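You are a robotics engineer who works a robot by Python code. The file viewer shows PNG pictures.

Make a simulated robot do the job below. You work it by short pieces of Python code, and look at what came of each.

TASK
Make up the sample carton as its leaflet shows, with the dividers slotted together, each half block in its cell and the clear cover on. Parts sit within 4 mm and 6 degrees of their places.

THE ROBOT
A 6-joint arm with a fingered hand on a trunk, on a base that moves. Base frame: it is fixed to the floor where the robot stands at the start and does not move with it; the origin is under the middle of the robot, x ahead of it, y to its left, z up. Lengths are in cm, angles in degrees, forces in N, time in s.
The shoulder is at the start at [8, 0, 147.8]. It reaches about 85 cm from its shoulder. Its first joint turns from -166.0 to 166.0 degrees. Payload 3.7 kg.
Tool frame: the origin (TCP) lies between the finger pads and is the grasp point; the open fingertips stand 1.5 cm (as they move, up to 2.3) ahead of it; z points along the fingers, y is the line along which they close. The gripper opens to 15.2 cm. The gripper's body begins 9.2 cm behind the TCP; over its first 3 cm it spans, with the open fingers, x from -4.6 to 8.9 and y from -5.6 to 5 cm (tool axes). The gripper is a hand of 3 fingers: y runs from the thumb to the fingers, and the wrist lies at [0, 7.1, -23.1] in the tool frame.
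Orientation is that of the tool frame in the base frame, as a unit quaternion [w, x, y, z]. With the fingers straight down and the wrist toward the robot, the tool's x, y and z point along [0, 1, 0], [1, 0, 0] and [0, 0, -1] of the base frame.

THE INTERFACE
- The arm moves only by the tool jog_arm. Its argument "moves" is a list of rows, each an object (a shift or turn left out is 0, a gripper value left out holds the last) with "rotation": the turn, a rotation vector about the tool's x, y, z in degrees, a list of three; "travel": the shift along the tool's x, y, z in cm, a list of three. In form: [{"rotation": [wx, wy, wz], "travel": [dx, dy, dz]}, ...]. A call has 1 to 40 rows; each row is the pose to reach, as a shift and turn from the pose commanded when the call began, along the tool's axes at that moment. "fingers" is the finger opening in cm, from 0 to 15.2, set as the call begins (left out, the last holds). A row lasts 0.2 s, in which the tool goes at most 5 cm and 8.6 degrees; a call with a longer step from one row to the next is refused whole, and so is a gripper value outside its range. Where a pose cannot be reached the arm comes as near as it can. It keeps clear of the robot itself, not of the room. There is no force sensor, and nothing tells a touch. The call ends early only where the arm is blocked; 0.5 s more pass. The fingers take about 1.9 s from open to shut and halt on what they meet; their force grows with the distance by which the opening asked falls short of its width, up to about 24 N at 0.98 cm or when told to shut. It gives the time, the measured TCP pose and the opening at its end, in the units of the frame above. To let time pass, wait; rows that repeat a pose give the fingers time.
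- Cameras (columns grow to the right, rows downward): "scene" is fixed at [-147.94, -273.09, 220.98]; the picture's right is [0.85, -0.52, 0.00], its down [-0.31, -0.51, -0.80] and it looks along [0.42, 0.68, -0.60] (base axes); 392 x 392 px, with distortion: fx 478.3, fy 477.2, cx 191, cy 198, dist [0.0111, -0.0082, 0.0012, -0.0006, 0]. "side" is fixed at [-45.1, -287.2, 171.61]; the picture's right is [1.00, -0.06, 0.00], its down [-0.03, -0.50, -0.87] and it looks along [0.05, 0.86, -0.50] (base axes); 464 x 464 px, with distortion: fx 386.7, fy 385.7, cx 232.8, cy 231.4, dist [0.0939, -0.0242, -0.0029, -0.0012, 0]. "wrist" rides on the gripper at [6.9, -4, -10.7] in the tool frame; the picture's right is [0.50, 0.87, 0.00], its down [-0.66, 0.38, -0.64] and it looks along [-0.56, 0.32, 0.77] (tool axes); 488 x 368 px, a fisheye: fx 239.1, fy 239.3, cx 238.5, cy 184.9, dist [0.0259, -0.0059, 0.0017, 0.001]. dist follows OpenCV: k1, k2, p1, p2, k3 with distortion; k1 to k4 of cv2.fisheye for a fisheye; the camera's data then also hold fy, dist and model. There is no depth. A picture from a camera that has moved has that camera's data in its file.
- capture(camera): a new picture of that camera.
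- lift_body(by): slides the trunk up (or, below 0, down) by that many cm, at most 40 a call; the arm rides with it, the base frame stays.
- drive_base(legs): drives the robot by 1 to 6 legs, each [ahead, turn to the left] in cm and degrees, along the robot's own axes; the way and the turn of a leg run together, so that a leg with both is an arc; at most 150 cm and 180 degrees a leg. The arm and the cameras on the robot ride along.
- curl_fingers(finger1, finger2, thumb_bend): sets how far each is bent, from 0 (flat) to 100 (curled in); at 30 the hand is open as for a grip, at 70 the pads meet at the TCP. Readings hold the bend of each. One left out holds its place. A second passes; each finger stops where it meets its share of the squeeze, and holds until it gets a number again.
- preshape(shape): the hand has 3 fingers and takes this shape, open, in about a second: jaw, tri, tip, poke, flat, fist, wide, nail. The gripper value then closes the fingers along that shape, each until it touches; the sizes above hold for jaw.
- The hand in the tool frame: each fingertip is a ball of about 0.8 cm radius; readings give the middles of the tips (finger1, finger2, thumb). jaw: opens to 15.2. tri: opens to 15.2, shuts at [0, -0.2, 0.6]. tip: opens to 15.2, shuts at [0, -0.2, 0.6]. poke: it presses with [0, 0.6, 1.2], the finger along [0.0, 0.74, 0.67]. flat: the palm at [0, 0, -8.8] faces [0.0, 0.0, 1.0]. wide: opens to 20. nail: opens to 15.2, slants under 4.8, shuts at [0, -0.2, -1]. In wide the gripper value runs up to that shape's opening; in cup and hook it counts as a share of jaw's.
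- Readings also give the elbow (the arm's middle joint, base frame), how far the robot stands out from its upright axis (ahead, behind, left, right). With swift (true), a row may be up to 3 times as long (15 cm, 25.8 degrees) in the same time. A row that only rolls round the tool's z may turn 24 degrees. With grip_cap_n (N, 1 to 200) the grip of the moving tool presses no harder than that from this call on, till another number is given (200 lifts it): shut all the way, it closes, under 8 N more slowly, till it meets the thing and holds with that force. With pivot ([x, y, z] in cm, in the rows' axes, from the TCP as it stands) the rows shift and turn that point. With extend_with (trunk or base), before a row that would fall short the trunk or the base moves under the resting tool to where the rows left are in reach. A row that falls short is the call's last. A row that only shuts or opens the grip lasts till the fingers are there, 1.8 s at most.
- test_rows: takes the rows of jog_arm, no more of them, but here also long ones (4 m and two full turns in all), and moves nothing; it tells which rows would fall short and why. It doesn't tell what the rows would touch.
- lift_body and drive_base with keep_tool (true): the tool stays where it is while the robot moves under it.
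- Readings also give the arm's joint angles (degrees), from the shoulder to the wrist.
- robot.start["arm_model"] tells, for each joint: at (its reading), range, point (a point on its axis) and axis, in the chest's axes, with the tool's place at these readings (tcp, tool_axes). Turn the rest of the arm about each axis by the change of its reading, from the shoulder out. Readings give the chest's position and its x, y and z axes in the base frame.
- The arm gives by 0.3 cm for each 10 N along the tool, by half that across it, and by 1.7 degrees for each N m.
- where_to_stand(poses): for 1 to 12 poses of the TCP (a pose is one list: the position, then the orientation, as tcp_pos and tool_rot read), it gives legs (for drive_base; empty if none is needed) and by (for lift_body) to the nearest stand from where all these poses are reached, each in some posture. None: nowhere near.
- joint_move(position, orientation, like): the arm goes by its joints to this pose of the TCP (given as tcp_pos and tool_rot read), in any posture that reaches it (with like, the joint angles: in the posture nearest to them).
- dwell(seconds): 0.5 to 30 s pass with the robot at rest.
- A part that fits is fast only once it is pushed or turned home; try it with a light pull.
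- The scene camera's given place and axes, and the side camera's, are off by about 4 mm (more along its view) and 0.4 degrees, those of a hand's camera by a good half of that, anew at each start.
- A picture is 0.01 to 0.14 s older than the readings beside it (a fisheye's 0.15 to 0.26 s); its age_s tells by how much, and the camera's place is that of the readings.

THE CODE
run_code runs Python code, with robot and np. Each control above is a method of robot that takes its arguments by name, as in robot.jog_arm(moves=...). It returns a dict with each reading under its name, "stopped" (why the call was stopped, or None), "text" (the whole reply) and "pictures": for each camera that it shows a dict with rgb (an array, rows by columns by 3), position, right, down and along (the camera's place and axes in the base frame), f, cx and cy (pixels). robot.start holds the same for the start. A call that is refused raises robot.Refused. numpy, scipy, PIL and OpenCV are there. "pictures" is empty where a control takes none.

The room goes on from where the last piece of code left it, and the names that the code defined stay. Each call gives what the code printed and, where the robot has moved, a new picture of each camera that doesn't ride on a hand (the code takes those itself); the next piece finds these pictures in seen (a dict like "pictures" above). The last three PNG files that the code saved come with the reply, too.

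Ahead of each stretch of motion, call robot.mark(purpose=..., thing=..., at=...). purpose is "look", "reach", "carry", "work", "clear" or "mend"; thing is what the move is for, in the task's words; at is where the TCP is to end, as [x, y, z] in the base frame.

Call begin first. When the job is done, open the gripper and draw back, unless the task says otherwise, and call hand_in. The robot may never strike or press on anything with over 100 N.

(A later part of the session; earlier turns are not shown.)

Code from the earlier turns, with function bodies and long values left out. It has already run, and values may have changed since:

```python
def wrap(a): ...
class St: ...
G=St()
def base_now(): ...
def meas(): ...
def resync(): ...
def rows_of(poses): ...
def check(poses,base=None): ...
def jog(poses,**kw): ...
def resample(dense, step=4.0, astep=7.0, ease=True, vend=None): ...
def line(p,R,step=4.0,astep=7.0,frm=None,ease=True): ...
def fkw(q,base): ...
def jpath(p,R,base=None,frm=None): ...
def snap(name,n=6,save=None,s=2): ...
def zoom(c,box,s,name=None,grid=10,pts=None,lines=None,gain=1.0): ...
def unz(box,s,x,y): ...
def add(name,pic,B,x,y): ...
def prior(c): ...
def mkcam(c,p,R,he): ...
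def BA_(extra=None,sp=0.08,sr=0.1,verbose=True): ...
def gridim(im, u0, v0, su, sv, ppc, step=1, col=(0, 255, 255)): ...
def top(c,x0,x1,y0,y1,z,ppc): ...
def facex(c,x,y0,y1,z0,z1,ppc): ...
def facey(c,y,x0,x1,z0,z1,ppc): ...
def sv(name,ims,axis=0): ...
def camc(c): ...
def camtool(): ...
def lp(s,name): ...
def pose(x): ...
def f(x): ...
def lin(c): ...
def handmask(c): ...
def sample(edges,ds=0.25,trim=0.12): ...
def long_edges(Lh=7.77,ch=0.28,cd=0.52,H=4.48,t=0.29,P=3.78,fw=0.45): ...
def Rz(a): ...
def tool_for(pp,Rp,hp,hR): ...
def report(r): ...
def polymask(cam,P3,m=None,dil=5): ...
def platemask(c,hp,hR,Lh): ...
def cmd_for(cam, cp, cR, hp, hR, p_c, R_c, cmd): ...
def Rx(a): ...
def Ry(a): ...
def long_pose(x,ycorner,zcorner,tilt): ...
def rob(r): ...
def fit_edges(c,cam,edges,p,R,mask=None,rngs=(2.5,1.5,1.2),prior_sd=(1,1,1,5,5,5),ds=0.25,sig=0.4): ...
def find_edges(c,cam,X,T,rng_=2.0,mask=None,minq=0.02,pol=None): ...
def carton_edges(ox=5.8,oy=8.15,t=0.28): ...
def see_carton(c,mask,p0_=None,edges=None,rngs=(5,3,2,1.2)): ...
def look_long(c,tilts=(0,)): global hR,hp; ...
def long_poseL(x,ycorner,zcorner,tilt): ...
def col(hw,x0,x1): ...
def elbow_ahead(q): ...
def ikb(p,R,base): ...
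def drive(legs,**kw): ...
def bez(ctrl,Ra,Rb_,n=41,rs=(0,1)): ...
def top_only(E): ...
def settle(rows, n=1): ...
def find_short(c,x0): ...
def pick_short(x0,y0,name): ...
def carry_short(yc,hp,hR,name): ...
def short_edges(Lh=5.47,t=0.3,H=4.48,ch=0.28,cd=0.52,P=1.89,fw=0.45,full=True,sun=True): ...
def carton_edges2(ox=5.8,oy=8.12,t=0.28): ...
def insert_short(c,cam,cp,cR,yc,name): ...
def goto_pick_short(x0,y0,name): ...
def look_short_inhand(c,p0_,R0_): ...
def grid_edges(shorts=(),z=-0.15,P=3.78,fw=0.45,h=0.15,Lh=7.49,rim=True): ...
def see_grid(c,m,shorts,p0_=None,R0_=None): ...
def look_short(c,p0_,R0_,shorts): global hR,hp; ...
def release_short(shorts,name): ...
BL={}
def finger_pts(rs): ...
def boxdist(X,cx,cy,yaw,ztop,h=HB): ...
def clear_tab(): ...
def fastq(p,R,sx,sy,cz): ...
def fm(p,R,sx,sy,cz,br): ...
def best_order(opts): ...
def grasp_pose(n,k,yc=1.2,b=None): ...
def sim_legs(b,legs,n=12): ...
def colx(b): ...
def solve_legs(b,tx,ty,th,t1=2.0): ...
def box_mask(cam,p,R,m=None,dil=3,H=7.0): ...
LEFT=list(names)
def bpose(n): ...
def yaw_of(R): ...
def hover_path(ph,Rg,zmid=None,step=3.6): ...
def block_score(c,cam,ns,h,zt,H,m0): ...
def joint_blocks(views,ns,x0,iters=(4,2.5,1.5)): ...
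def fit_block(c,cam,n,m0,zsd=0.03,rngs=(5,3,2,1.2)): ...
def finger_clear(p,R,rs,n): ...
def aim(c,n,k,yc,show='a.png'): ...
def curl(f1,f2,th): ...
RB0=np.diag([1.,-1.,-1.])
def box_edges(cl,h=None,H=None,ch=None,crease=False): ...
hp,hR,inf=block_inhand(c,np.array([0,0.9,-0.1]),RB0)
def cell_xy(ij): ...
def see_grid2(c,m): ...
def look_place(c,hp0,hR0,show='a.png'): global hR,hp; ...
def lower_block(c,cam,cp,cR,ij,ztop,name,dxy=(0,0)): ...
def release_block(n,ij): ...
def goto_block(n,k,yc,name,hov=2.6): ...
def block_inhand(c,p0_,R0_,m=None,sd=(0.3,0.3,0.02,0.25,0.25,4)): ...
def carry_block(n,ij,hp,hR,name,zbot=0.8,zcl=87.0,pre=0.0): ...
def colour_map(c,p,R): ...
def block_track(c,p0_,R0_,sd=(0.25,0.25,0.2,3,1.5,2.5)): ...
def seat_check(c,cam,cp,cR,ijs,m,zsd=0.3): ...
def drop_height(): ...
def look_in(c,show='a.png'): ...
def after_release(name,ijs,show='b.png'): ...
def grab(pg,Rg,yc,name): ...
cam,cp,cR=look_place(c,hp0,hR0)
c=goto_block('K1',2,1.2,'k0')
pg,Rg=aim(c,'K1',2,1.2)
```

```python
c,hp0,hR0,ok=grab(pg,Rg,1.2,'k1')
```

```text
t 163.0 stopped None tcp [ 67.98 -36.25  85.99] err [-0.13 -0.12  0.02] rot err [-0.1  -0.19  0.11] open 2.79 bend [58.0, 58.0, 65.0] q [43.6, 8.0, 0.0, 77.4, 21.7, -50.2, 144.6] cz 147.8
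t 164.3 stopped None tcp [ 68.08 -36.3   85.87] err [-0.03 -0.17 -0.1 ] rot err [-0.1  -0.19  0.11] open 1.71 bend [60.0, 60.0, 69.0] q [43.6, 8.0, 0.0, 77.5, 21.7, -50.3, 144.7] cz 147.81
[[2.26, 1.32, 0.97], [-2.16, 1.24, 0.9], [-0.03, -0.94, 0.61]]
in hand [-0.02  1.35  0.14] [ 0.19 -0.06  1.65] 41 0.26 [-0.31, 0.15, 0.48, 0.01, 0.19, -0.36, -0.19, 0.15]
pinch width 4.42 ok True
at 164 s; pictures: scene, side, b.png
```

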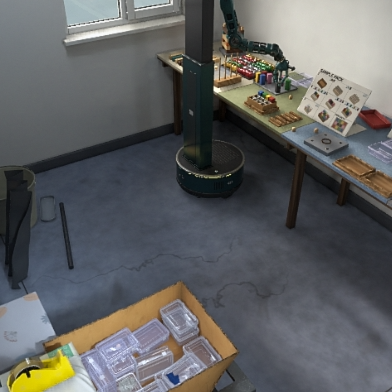

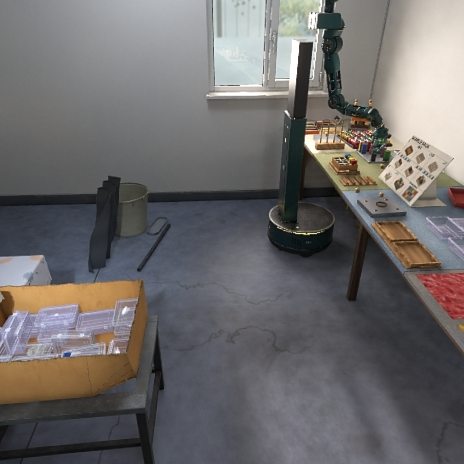

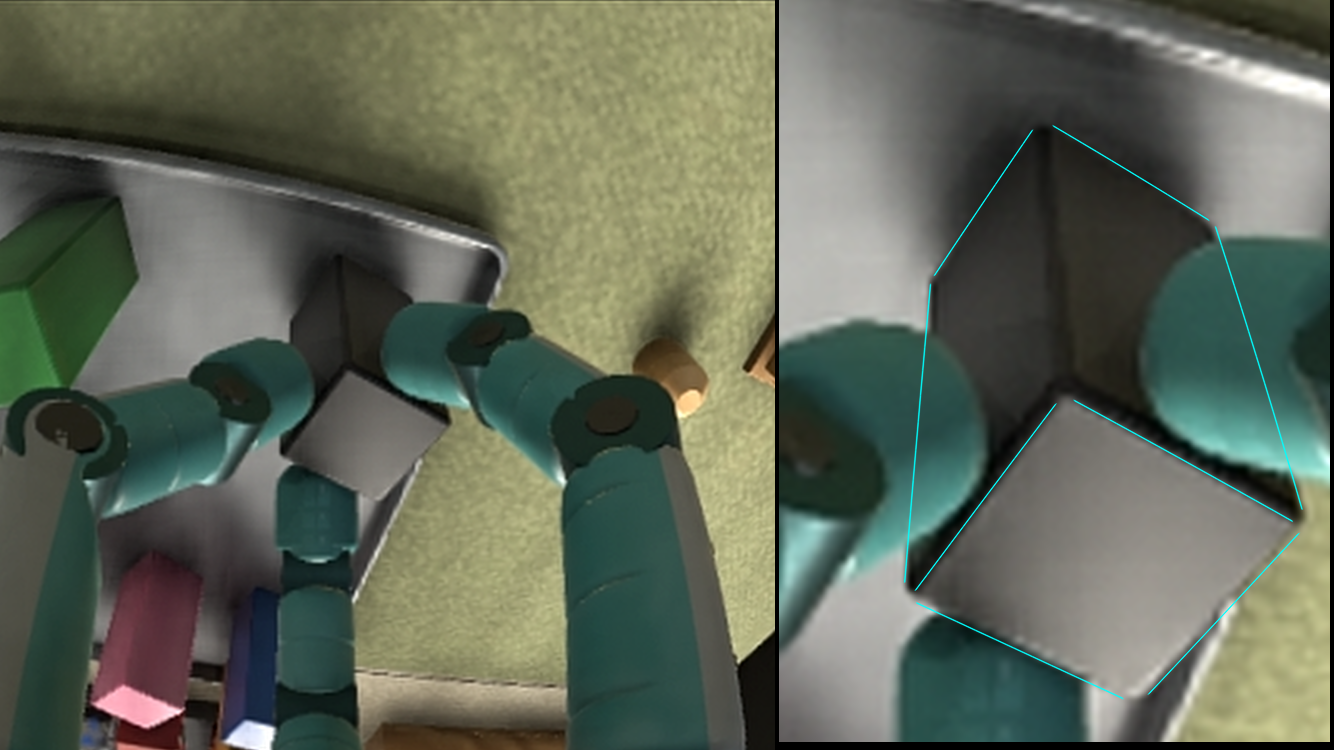

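```python
c=carry_block('K1',(1,2),hp0,RB0,'k2',pre=7)
cam,cp,cR=look_place(c,hp0,hR0)
```

```text
14 18.58198173111039
t 167.3 stopped None tcp [ 44.49 -50.17  91.96] err [ 0.02 -0.07 -0.21] rot err [0.32 0.   0.23] open 1.68 bend [60.0, 60.0, 69.0] q [89.2, 15.7, 0.0, 80.4, 40.1, -93.7, 95.3] cz 147.8
[[2.26, 1.32, 0.97], [-2.2, 1.29, 1.03], [-0.03, -0.94, 0.61]]
  by colour [0.09 1.23 0.34] [-1.11 -1.41  2.87] 34 [-0.19, 0.06, 0.0, -0.38, -0.23, -0.77]
in hand [0.04 1.29 0.28] [-0.2  -0.73  2.6 ] 31 0.14 [-0.79, 0.67, 0.04, 0.79, -0.11, -0.06, -0.19, -0.12]
grid [ 43.04 -48.18  84.01] [0.06 0.05 0.64] 164 0.14
bottom [ 0.19 -1.83  0.62] top [ 0.21 -1.95  7.72] [ 0.94  0.18 -2.47] tcp [ 1.5  -1.91  8.01]
at 167 s; pictures: scene, side, a.png
```

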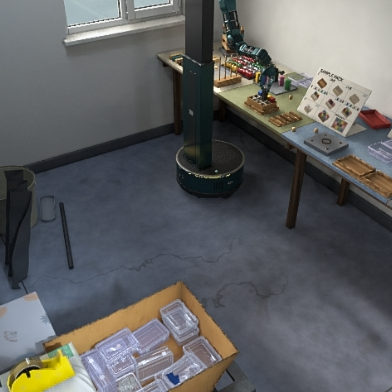

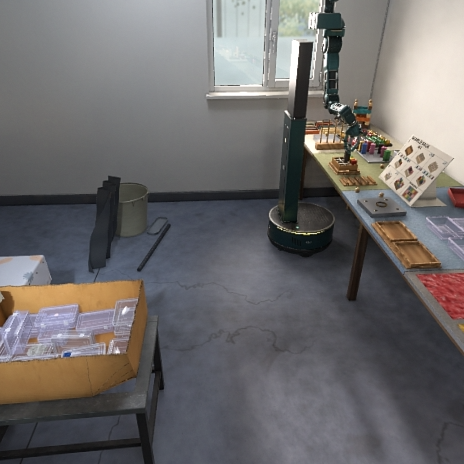

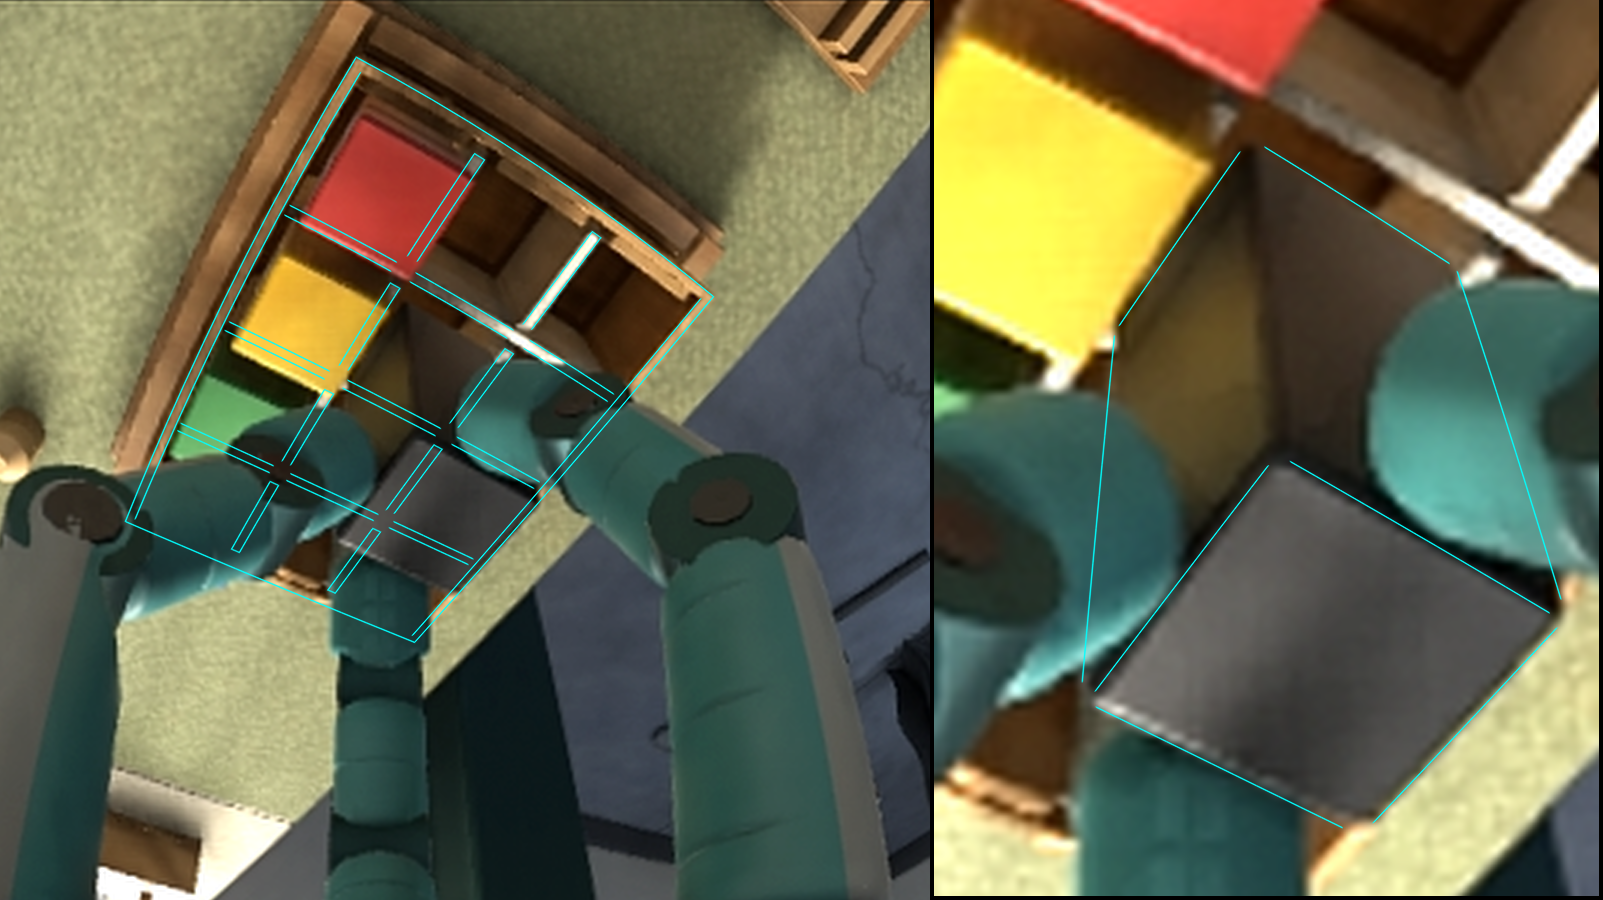

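```python
ct=camtool(); ct['rgb']=c['rgb']
g=(255*(np.clip(c['rgb'].astype(float)/255*2.2,0,1))**0.8).astype(np.uint8); ct['rgb']=g
def blines(p,R):
    return [(p+R@np.array(e[0]),p+R@np.array(e[1])) for e in box_edges(R.T@(ct['position']-p),crease=True)]
i1=zoom(ct,(200,80,295,208),7,gain=1.0)
i2=zoom(ct,(200,80,295,208),7,lines=blines(hp,hR),gain=1.0)
i3=zoom(ct,(200,80,295,208),7,lines=blines(np.array([0,1.33,0.25]),RB0),gain=1.0)
sv('a.png',[i1,i2,i3],1)
```

```text
at 167 s; pictures: none, as the robot has not moved
```

```python
sv('kchk.png',[i1,i2,i3],1)
import os; print(os.getcwd(), os.path.getmtime('a.png'), os.path.getmtime('kchk.png'))
```

```text
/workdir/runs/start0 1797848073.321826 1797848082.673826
at 167 s; pictures: none, as the robot has not moved
```

View /workdir/runs/start0/kchk.png

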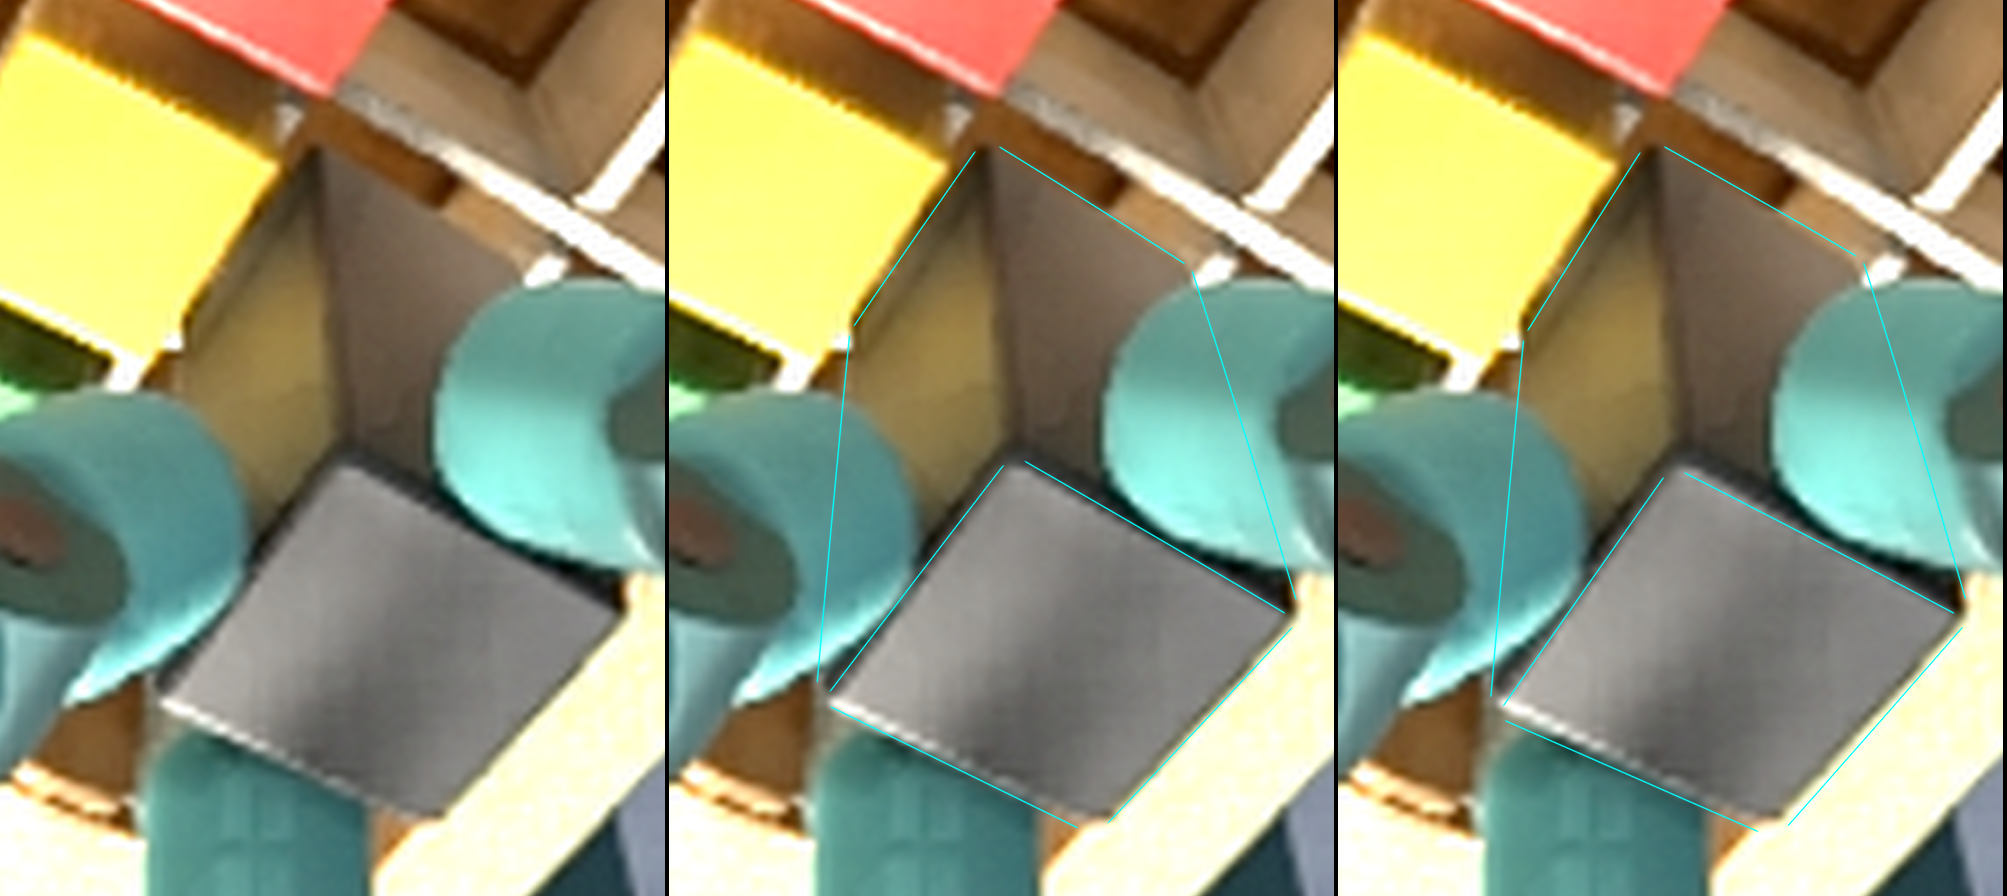

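```python
c=lower_block(c,cam,cp,cR,(1,2),drop_height(),'k3',dxy=(0.03,0))
tp=look_in(c)
```

```text
5 20.713683635622743
t 168.7 stopped None tcp [ 44.17 -50.05  88.65] err [-0.11 -0.07  0.09] rot err [ 0.04 -0.05 -0.21] open 1.68 bend [60.0, 60.0, 69.0] q [89.7, 15.7, 0.0, 72.5, 40.3, -88.6, 87.5] cz 147.8
[[2.26, 1.32, 0.97], [-2.2, 1.29, 1.03], [-0.03, -0.94, 0.61]]
grid [ 43.   -48.26  84.08] [0.16 0.14 0.56] 237 0.12
in hand [-0.02  1.34  0.37] [ 0.14 -0.56  2.47] 0.31
top [-0.12 -1.75  4.16] [-0.47 -0.51 -0.21] tcp [ 1.21 -1.71  4.53]
at 169 s; pictures: scene, side, a.png
```

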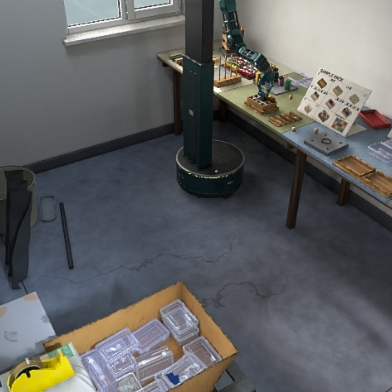

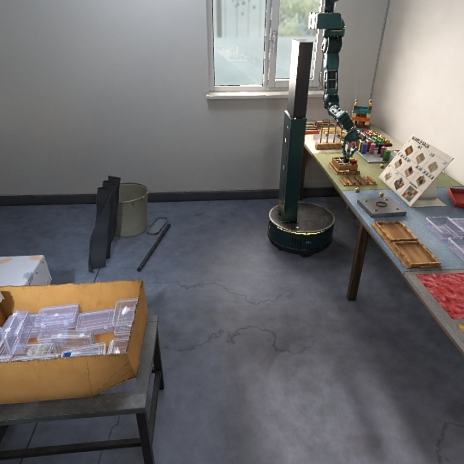

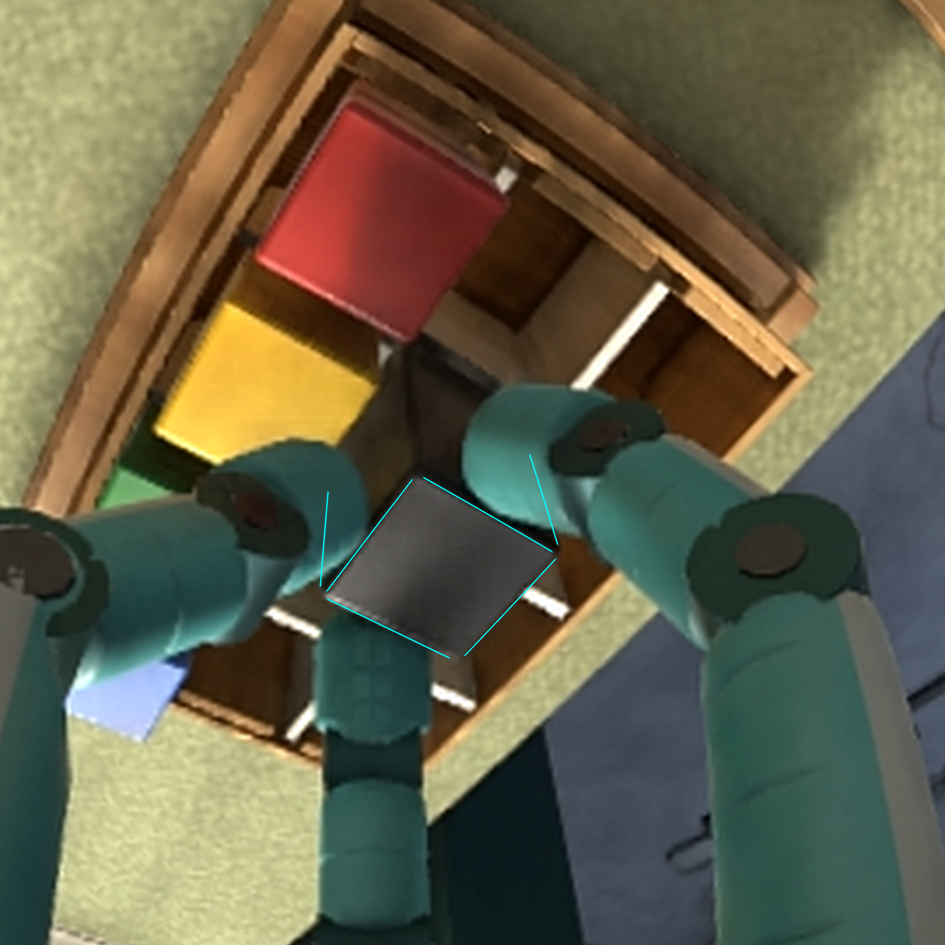

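```python
release_block('K1',(1,2))
after_release('k4',[(1,2),(0,2),(0,3)])
for n in LEFT:
    for k in (2,3):
        pg_,Rg_=grasp_pose(n,k,1.2)
        print(n,k,np.round(pg_,2),round(yaw_of(Rg_)+90,1),finger_clear(pg_,Rg_,(3.1,3.1,1.8),n),round(ikb(pg_,Rg_,base_now())[0],1))
```

```text
t 170.0 stopped None tcp [ 44.16 -50.06  88.67] err [-0.12 -0.08  0.11] rot err [ 0.04 -0.05 -0.21] open 3.03 bend [56.0, 56.0, 65.0] q [89.7, 15.8, 0.0, 72.6, 40.3, -88.6, 87.5] cz 147.8
[[2.88, 1.61, 0.78], [-2.93, 1.68, 0.75], [0.04, -1.87, 0.54]]
grid [ 42.99 -48.25  84.22] [0.18 0.16 0.51] 261 0.14
  (1, 2) K1 off [-0.25  0.08] z 2.11 yaw 2.0 44 0.26
  (0, 2) Y2 off [-0.15 -0.14] z 2.45 yaw 0.8 54 0.12
  (0, 3) R1 off [0.19 0.06] z 2.01 yaw 0.3 54 0.21
B1 2 [ 67.34 -19.54  85.81] -11.1 {'Y1': -0.86, 'P1': -0.44} -1.8
B1 3 [ 66.39 -18.13  85.81] 78.9 {'Y1': -0.97, 'P1': -0.28} 18.9
Y1 2 [ 67.17 -14.87  85.81] -5.9 {'B1': -0.93, 'R2': -0.61} -6.9
Y1 3 [ 66.1  -13.55  85.81] 84.1 {'R2': -0.3} 20.1
P1 2 [ 72.75 -21.    85.81] -28.2 {'R2': -0.1, 'K2': 0.42} 14.2
P1 3 [ 72.25 -19.37  85.81] 61.8 {'B1': -0.14, 'R2': 0.27} 32.7
R2 2 [ 72.36 -14.84  85.81] 2.5 {'P1': -0.29} 5.4
R2 3 [ 71.11 -13.69  85.81] 92.5 {'Y1': -0.31} 19.2
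G2 2 [ 76.86 -35.77  85.81] 19.4 {} 43.2
G2 3 [ 75.33 -35.04  85.81] 109.4 {} -99
P2 2 [ 77.48 -29.12  85.81] -37.6 {} 16.7
P2 3 [ 77.26 -27.43  85.81] 52.4 {} 41.0
K2 2 [ 78.64 -20.92  85.81] -25.8 {} 14.2
K2 3 [ 78.08 -19.32  85.81] 64.2 {'P1': -0.22} 38.2
at 170 s; pictures: scene, side, b.png
```

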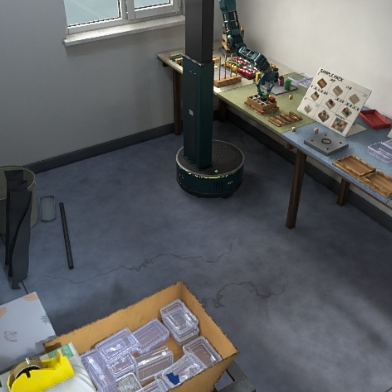

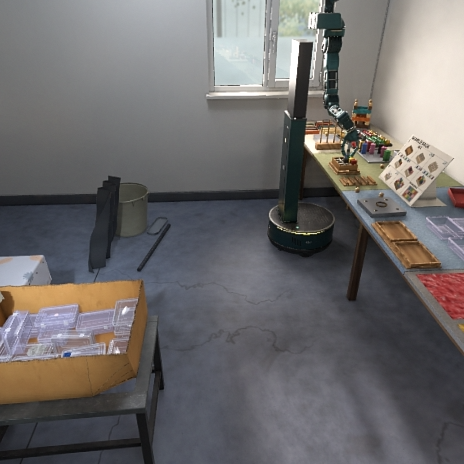

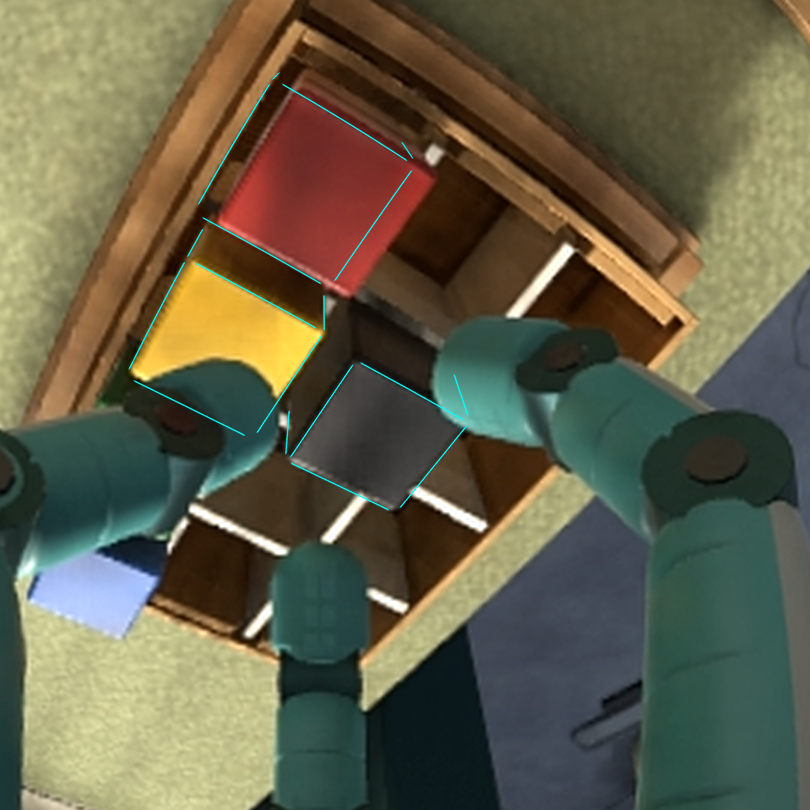

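```python
c=goto_block('P2',3,1.2,'p0')
pg,Rg=aim(c,'P2',3,1.2)
```

```text
15 22.471574866494535
t 173.2 stopped None tcp [ 77.27 -27.63  88.33] err [ 0.01 -0.2  -0.18] rot err [-0.29 -0.14 -0.11] open 2.85 bend [58.0, 58.0, 65.0] q [31.9, 24.6, 0.0, 58.0, 40.2, -79.6, 90.6] cz 147.75
[[2.66, 1.61, 0.75], [-2.7, 1.56, 0.6], [0.04, -1.87, 0.54]]
P2 seen [ 76.52 -28.39  85.76] -38.5 map [ 76.53 -28.38 -37.6 ] 51 0.15 [0.14, -0.3, -0.1, 0.13, 0.03, -0.04]
at 173 s; pictures: scene, side, a.png
```

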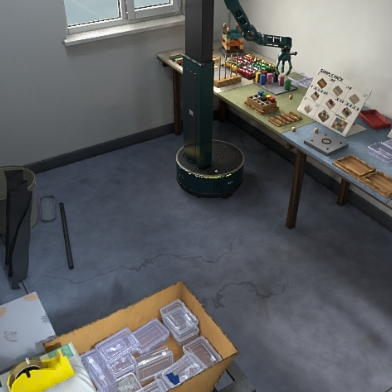

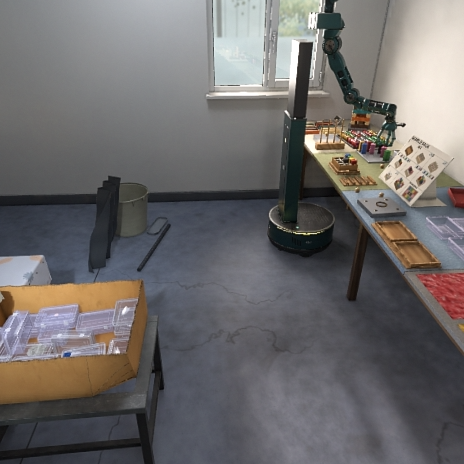

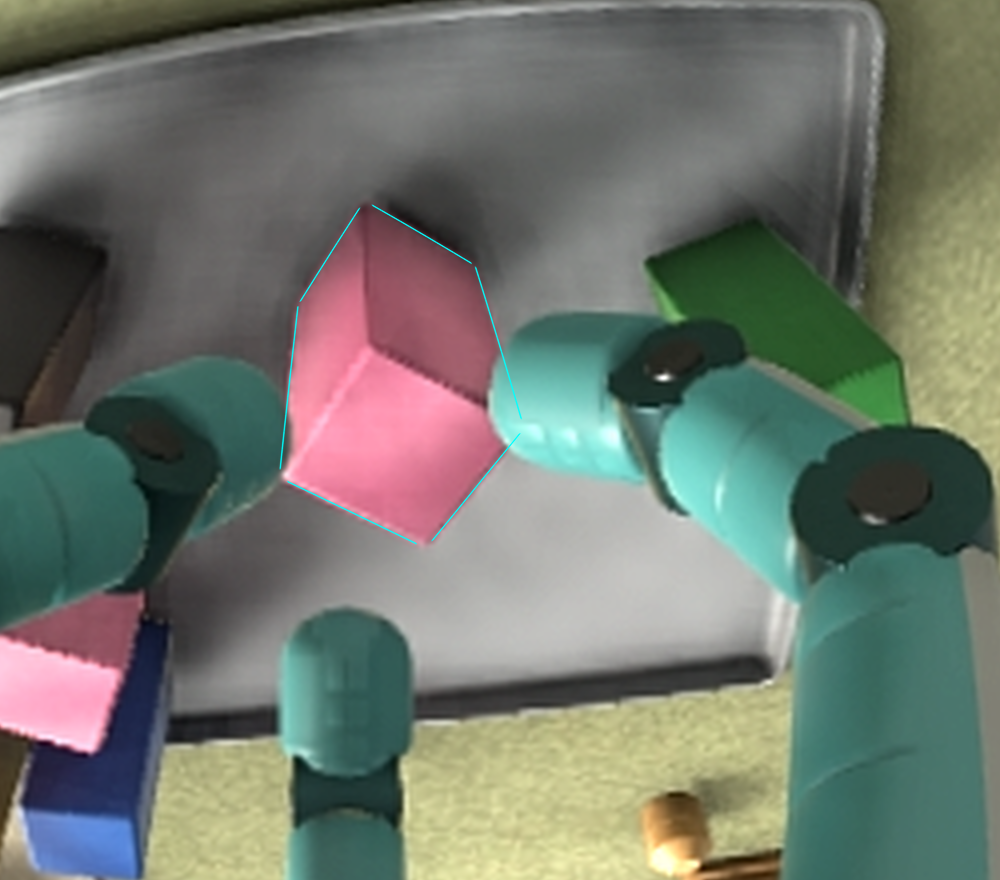

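```python
c,hp0,hR0,ok=grab(pg,Rg,1.2,'p1')
if ok:
    c=carry_block('P2',(1,3),hp0,RB0,'p2')
    cam,cp,cR=look_place(c,hp0,hR0)
```

```text
t 174.4 stopped None tcp [ 77.25 -27.37  85.83] err [-0.05 -0.04 -0.26] rot err [ 0.11 -0.06 -0.02] open 2.85 bend [58.0, 58.0, 65.0] q [32.0, 26.6, 0.0, 48.8, 41.8, -74.0, 86.4] cz 147.75
t 175.6 stopped None tcp [ 77.29 -27.4   85.87] err [-0.01 -0.07 -0.22] rot err [ 0.07 -0.17 -0.02] open 1.71 bend [60.0, 60.0, 69.0] q [32.0, 26.6, 0.0, 48.9, 41.8, -74.0, 86.5] cz 147.76
[[2.18, 1.33, 0.95], [-2.17, 1.24, 0.95], [-0.01, -1.11, 0.55]]
in hand [-0.03  1.27  0.12] [-0.16  0.26 -1.04] 56 0.24 [0.91, 0.01, -0.41, 0.23, -0.14, -0.08, 0.32, 0.13]
pinch width 4.35 ok True
19 15.404826139478104
t 179.6 stopped None tcp [ 44.43 -53.99  92.25] err [ 0.   -0.11  0.1 ] rot err [-0.24  0.08 -0.09] open 1.72 bend [60.0, 60.0, 69.0] q [89.7, 22.6, 0.0, 69.7, 40.0, -90.7, 92.3] cz 147.77
[[2.17, 1.35, 1.12], [-2.17, 1.18, 1.13], [-0.01, -1.11, 0.55]]
  by colour [-0.01  1.27  0.28] [ 0.43 -0.21 -0.34] 37 [-0.14, 0.05, -0.03, -0.02, -0.76, -0.16]
in hand [0.02 1.25 0.25] [ 0.28 -0.6  -0.64] 49 0.13 [0.22, -0.01, -0.3, 0.08, 0.03, -0.29, 0.38, -0.04]
grid [ 43.05 -48.18  84.12] [ 0.02 -0.01  0.61] 117 0.16
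bottom [ 0.03 -5.75  0.69] top [ 0.   -5.79  7.79] [ 0.34 -0.21  0.56] tcp [ 1.26 -5.77  8.04]
at 180 s; pictures: scene, side, b.png, a.png
```

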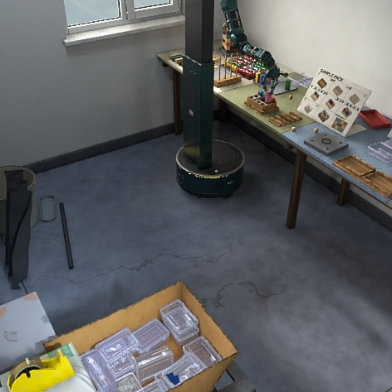

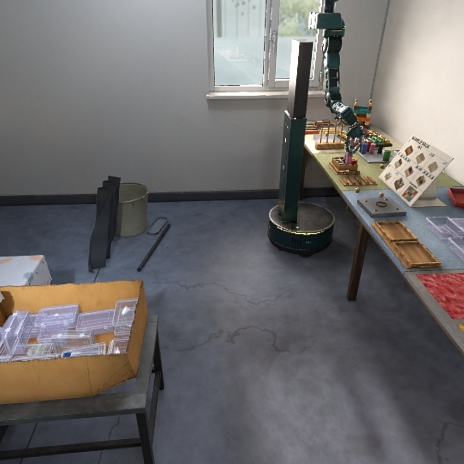

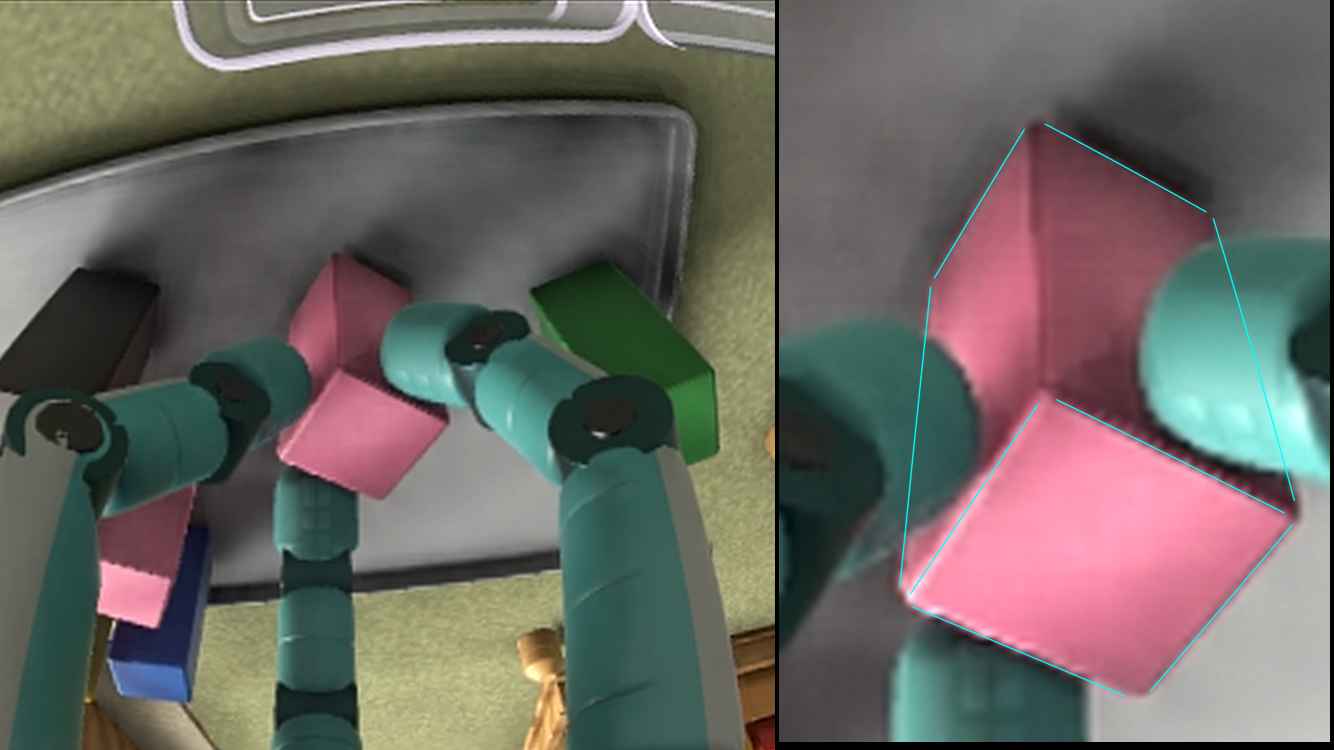

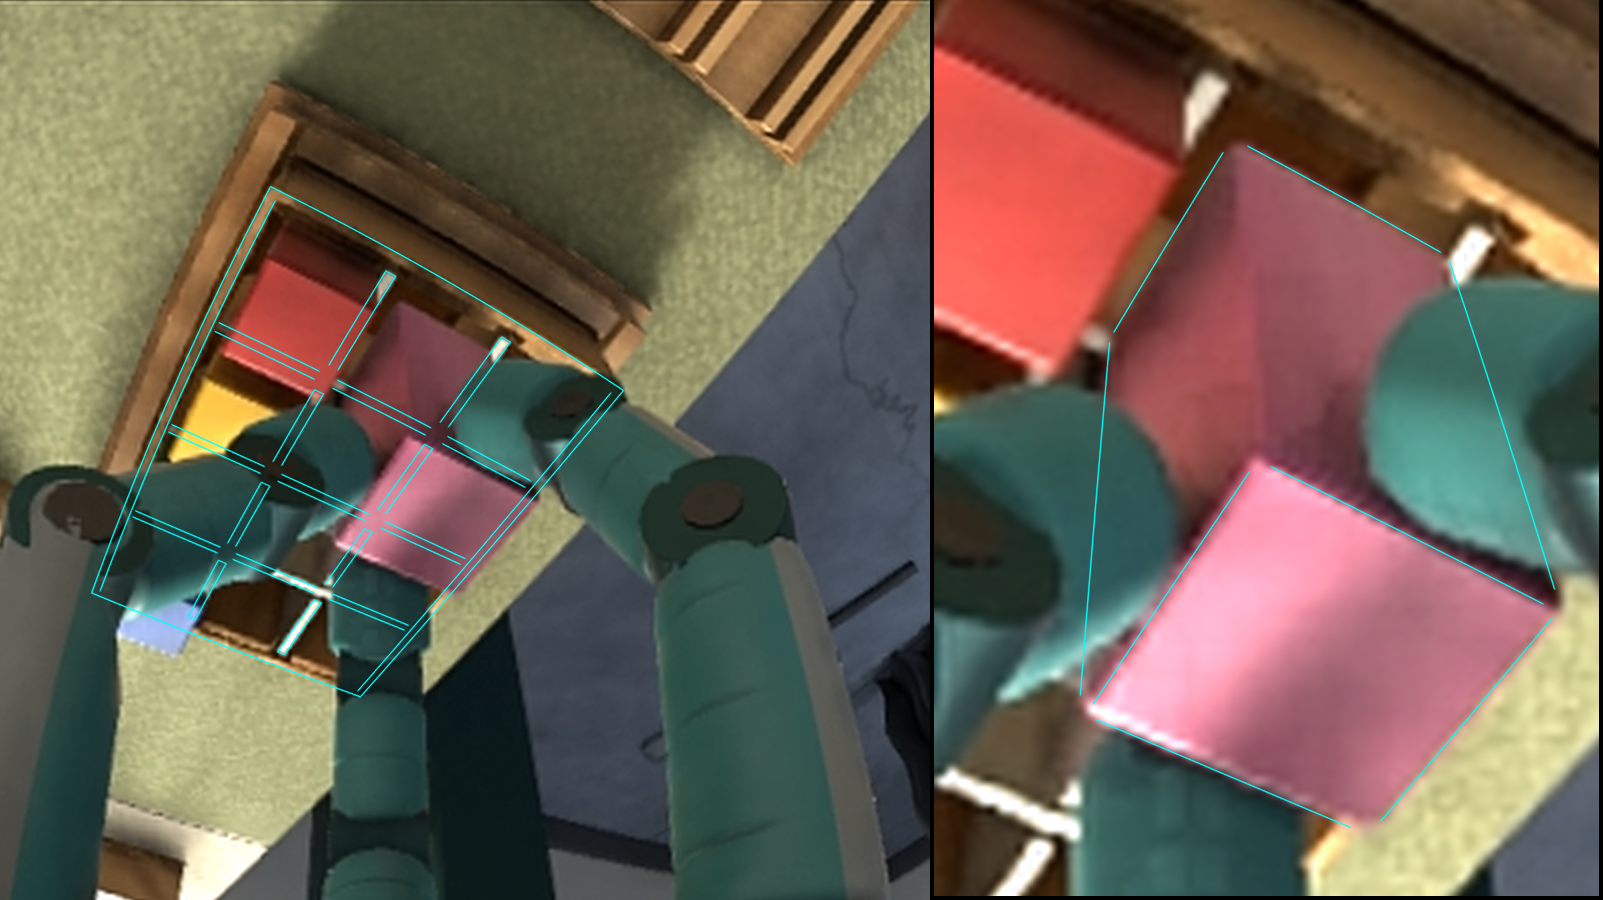

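```python
def put_in(c,cam,cp,cR,n,ij,nm,others=(),dxy=(0,0)):
    zt=drop_height()
    c=lower_block(c,cam,cp,cR,ij,zt,nm+'3',dxy=dxy)
    tp=look_in(c)
    good=G.last['stopped'] is None and abs(tp[2]-zt)<0.45 and np.all(np.abs(tp[:2]-cell_xy(ij))<0.33)
    print('zt',round(zt,2),'good',good)
    if good:
        release_block(n,ij); after_release(nm+'4',[ij]+list(others))
    return c,good
c,good=put_in(c,cam,cp,cR,'P2',(1,3),'p',[(0,3)])
```

```text
5 24.924387854791732
t 181.1 stopped None tcp [ 44.55 -53.86  88.54] err [ 0.12 -0.09 -0.07] rot err [ 0.1  -0.29 -0.02] open 1.73 bend [60.0, 60.0, 69.0] q [89.5, 23.5, 0.0, 60.2, 40.3, -83.7, 87.2] cz 147.77
[[2.17, 1.35, 1.12], [-2.17, 1.18, 1.13], [-0.01, -1.11, 0.55]]
grid [ 43.09 -48.28  84.15] [0.04 0.04 0.52] 213 0.17
in hand [0.05 1.22 0.2 ] [ 0.09 -0.49 -0.74] 0.13
top [ 0.14 -5.57  4.14] [ 0.21 -0.19  0.23] tcp [ 1.37 -5.53  4.35]
zt 4.25 good True
t 182.4 stopped None tcp [ 44.54 -53.86  88.56] err [ 0.11 -0.09 -0.05] rot err [ 0.18 -0.21 -0.02] open 2.99 bend [56.0, 56.0, 65.0] q [89.5, 23.4, 0.0, 60.3, 40.3, -83.7, 87.2] cz 147.77
[[2.87, 1.7, 0.87], [-2.93, 1.56, 0.92], [0.0, -1.79, 0.55]]
grid [ 43.09 -48.28  84.25] [0.04 0.04 0.54] 235 0.19
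  (1, 3) P2 off [-0.15  0.13] z 2.2 yaw 1.4 46 0.17
  (0, 3) R1 off [-0.18 -0.01] z 2.32 yaw -0.3 48 0.07
at 182 s; pictures: scene, side, a.png, b.png
```

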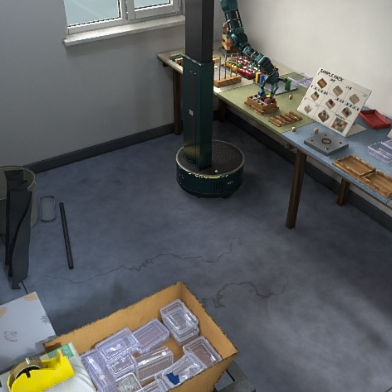

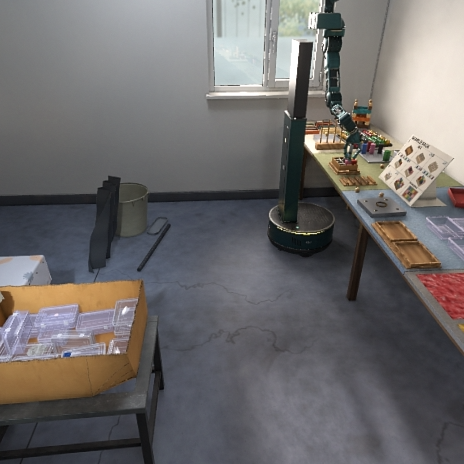

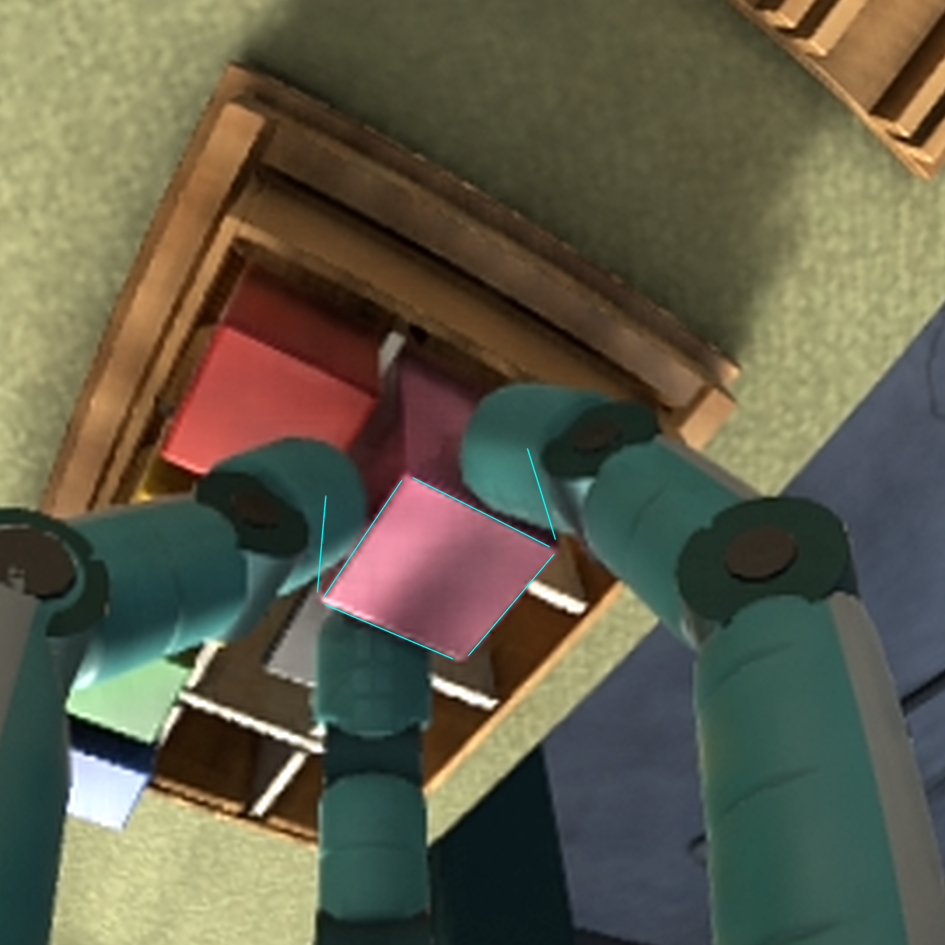

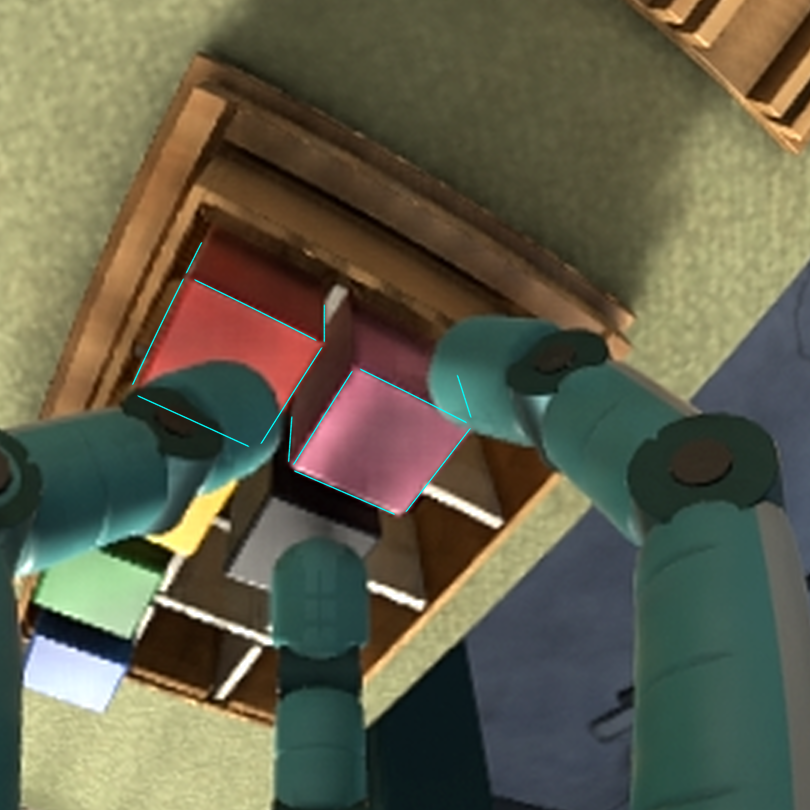

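```python
c=goto_block('K2',2,1.2,'k20')
pg,Rg=aim(c,'K2',2,1.2)
print(finger_clear(pg,Rg,(3.1,3.1,1.8),'K2'))
```

```text
16 -5.896127351757343
would fall short: row 12, 13, 14, 15, 16 (row 12: joint 6 at its end (1 is at the shoulder); short by 3.0 cm and 3.0 degrees; another posture of the arm reaches the last pose; with extend_with the robot looks for a place from which the rows are in reach)
fingertips at the last pose, as now bent (base frame): [[75.8, -22.9, 87.5], [78.4, -17.6, 87.5], [80.3, -21.8, 87.8]]
Traceback (most recent call last):
  File "code77", line 21, in aim
    cam=camc(c); p,R,inf=fit_block(c,cam,n,handmask(c)); yw=yaw_of(R)
  File "code22", line 5, in camc
    p,R=prior(c); return mkcam(c,p,R,G.he)
        ~~~~~^^^
  File "code19", line 15, in prior
    Rcam=Rc(c).T@MR0
         ~~^^^
  File "code2", line 6, in Rc
    M=np.array([c['right'],c['down'],c['along']],float)
                ~^^^^^^^^^
TypeError: 'NoneType' object is not subscriptable
at 182 s; pictures: scene, side
```

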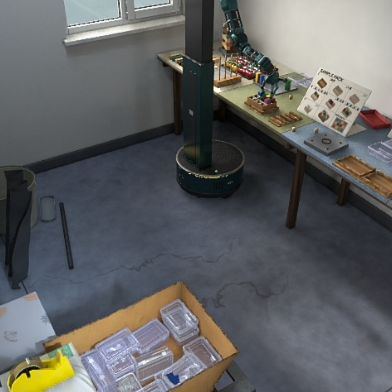

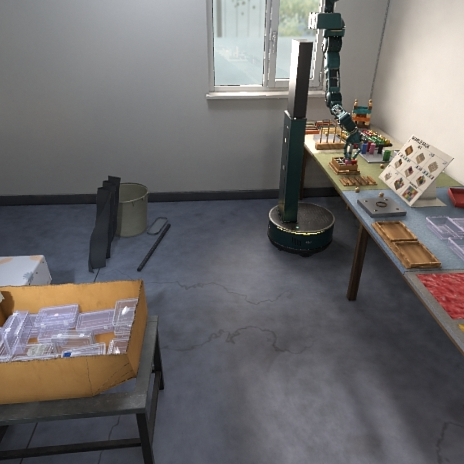

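```python
for n in ('P1','K2'):
    for yc in (0.9,1.05,1.2,1.35):
        for r in ((3.1,3.1,1.8),(2.9,2.9,1.8),(2.55,2.55,1.1)):
            pg_,Rg_=grasp_pose(n,3,yc); print(n,yc,r,finger_clear(pg_,Rg_,r,n))
```

```text
P1 0.9 (3.1, 3.1, 1.8) {'B1': -0.18, 'R2': 0.36}
P1 0.9 (2.9, 2.9, 1.8) {'B1': -0.08, 'R2': 0.36}
P1 0.9 (2.55, 2.55, 1.1) {'B1': 0.17, 'R2': 0.67}
P1 1.05 (3.1, 3.1, 1.8) {'B1': -0.16, 'R2': 0.32}
P1 1.05 (2.9, 2.9, 1.8) {'B1': -0.05, 'R2': 0.32}
P1 1.05 (2.55, 2.55, 1.1) {'B1': 0.21, 'R2': 0.6}
P1 1.2 (3.1, 3.1, 1.8) {'B1': -0.14, 'R2': 0.27}
P1 1.2 (2.9, 2.9, 1.8) {'B1': -0.02, 'R2': 0.27}
P1 1.2 (2.55, 2.55, 1.1) {'B1': 0.25, 'R2': 0.52}
P1 1.35 (3.1, 3.1, 1.8) {'B1': -0.12, 'R2': 0.23}
P1 1.35 (2.9, 2.9, 1.8) {'B1': 0.01, 'R2': 0.23}
P1 1.35 (2.55, 2.55, 1.1) {'B1': 0.27, 'R2': 0.45}
K2 0.9 (3.1, 3.1, 1.8) {'P1': -0.37}
K2 0.9 (2.9, 2.9, 1.8) {'P1': -0.21}
K2 0.9 (2.55, 2.55, 1.1) {'P1': -0.02}
K2 1.05 (3.1, 3.1, 1.8) {'P1': -0.31}
K2 1.05 (2.9, 2.9, 1.8) {'P1': -0.18}
K2 1.05 (2.55, 2.55, 1.1) {'P1': 0.03}
K2 1.2 (3.1, 3.1, 1.8) {'P1': -0.22}
K2 1.2 (2.9, 2.9, 1.8) {'P1': -0.12}
K2 1.2 (2.55, 2.55, 1.1) {'P1': 0.11}
K2 1.35 (3.1, 3.1, 1.8) {'P1': -0.14}
K2 1.35 (2.9, 2.9, 1.8) {'P1': -0.04}
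K2 1.35 (2.55, 2.55, 1.1) {'P1': 0.19}
at 182 s; pictures: none, as the robot has not moved
```

```python
c=goto_block('P1',3,1.25,'p10')
pg,Rg=aim(c,'P1',3,1.25)
cam=camc(c); L_=[]
for n in ('P1','B1','R2','K2','Y1'):
    p,R,inf=fit_block(c,cam,n,handmask(c)); print(n,p,round(yaw_of(R),1),BL[n],inf['n'],round(inf['mad'],2),inf['per']); L_+=inf['lines']
zoom(cam,(100,20,420,340),3.5,'b.png',lines=L_,gain=1.3)
```

```text
16 21.038464886298684
t 185.8 stopped None tcp [ 72.36 -19.41  88.5 ] err [ 0.08 -0.08 -0.01] rot err [ 0.03  0.11 -0.18] open 2.76 bend [58.0, 58.0, 64.0] q [24.9, 10.9, 0.0, 79.1, 39.9, -87.1, 93.9] cz 147.77
[[2.7, 1.54, 0.5], [-2.65, 1.58, 0.56], [0.0, -1.79, 0.55]]
P1 seen [ 71.68 -20.35  85.71] -29.8 map [ 71.69 -20.43 -28.18] 52 0.16 [-0.04, 0.5, 0.01, 0.2, 0.43, 0.1]
P1 [ 71.68 -20.35  85.71] -29.8 [ 71.69 -20.43 -28.18] 52 0.16 [-0.04, 0.5, 0.01, 0.2, 0.43, 0.1]
B1 [ 66.06 -19.27  85.71] -14.3 [ 66.16 -19.31 -11.06] 23 0.18 [0.18, -0.25, None, -0.05, -0.05, -0.0]
R2 [ 71.14 -14.81  85.71] 2.0 [ 71.16 -14.89   2.51] 32 0.16 [0.08, 0.0, -0.05, None, 0.03, None]
K2 [ 77.63 -20.38  85.7 ] -24.7 [ 77.56 -20.4  -25.84] 62 0.32 [0.43, -0.05, 1.17, -0.28, -0.36, 0.13]
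Y1 [ 65.95 -14.63  85.71] -7.2 [ 65.98 -14.75  -5.86] 30 0.15 [0.06, None, None, 0.04, None, 0.06]
at 186 s; pictures: scene, side, a.png, b.png
```

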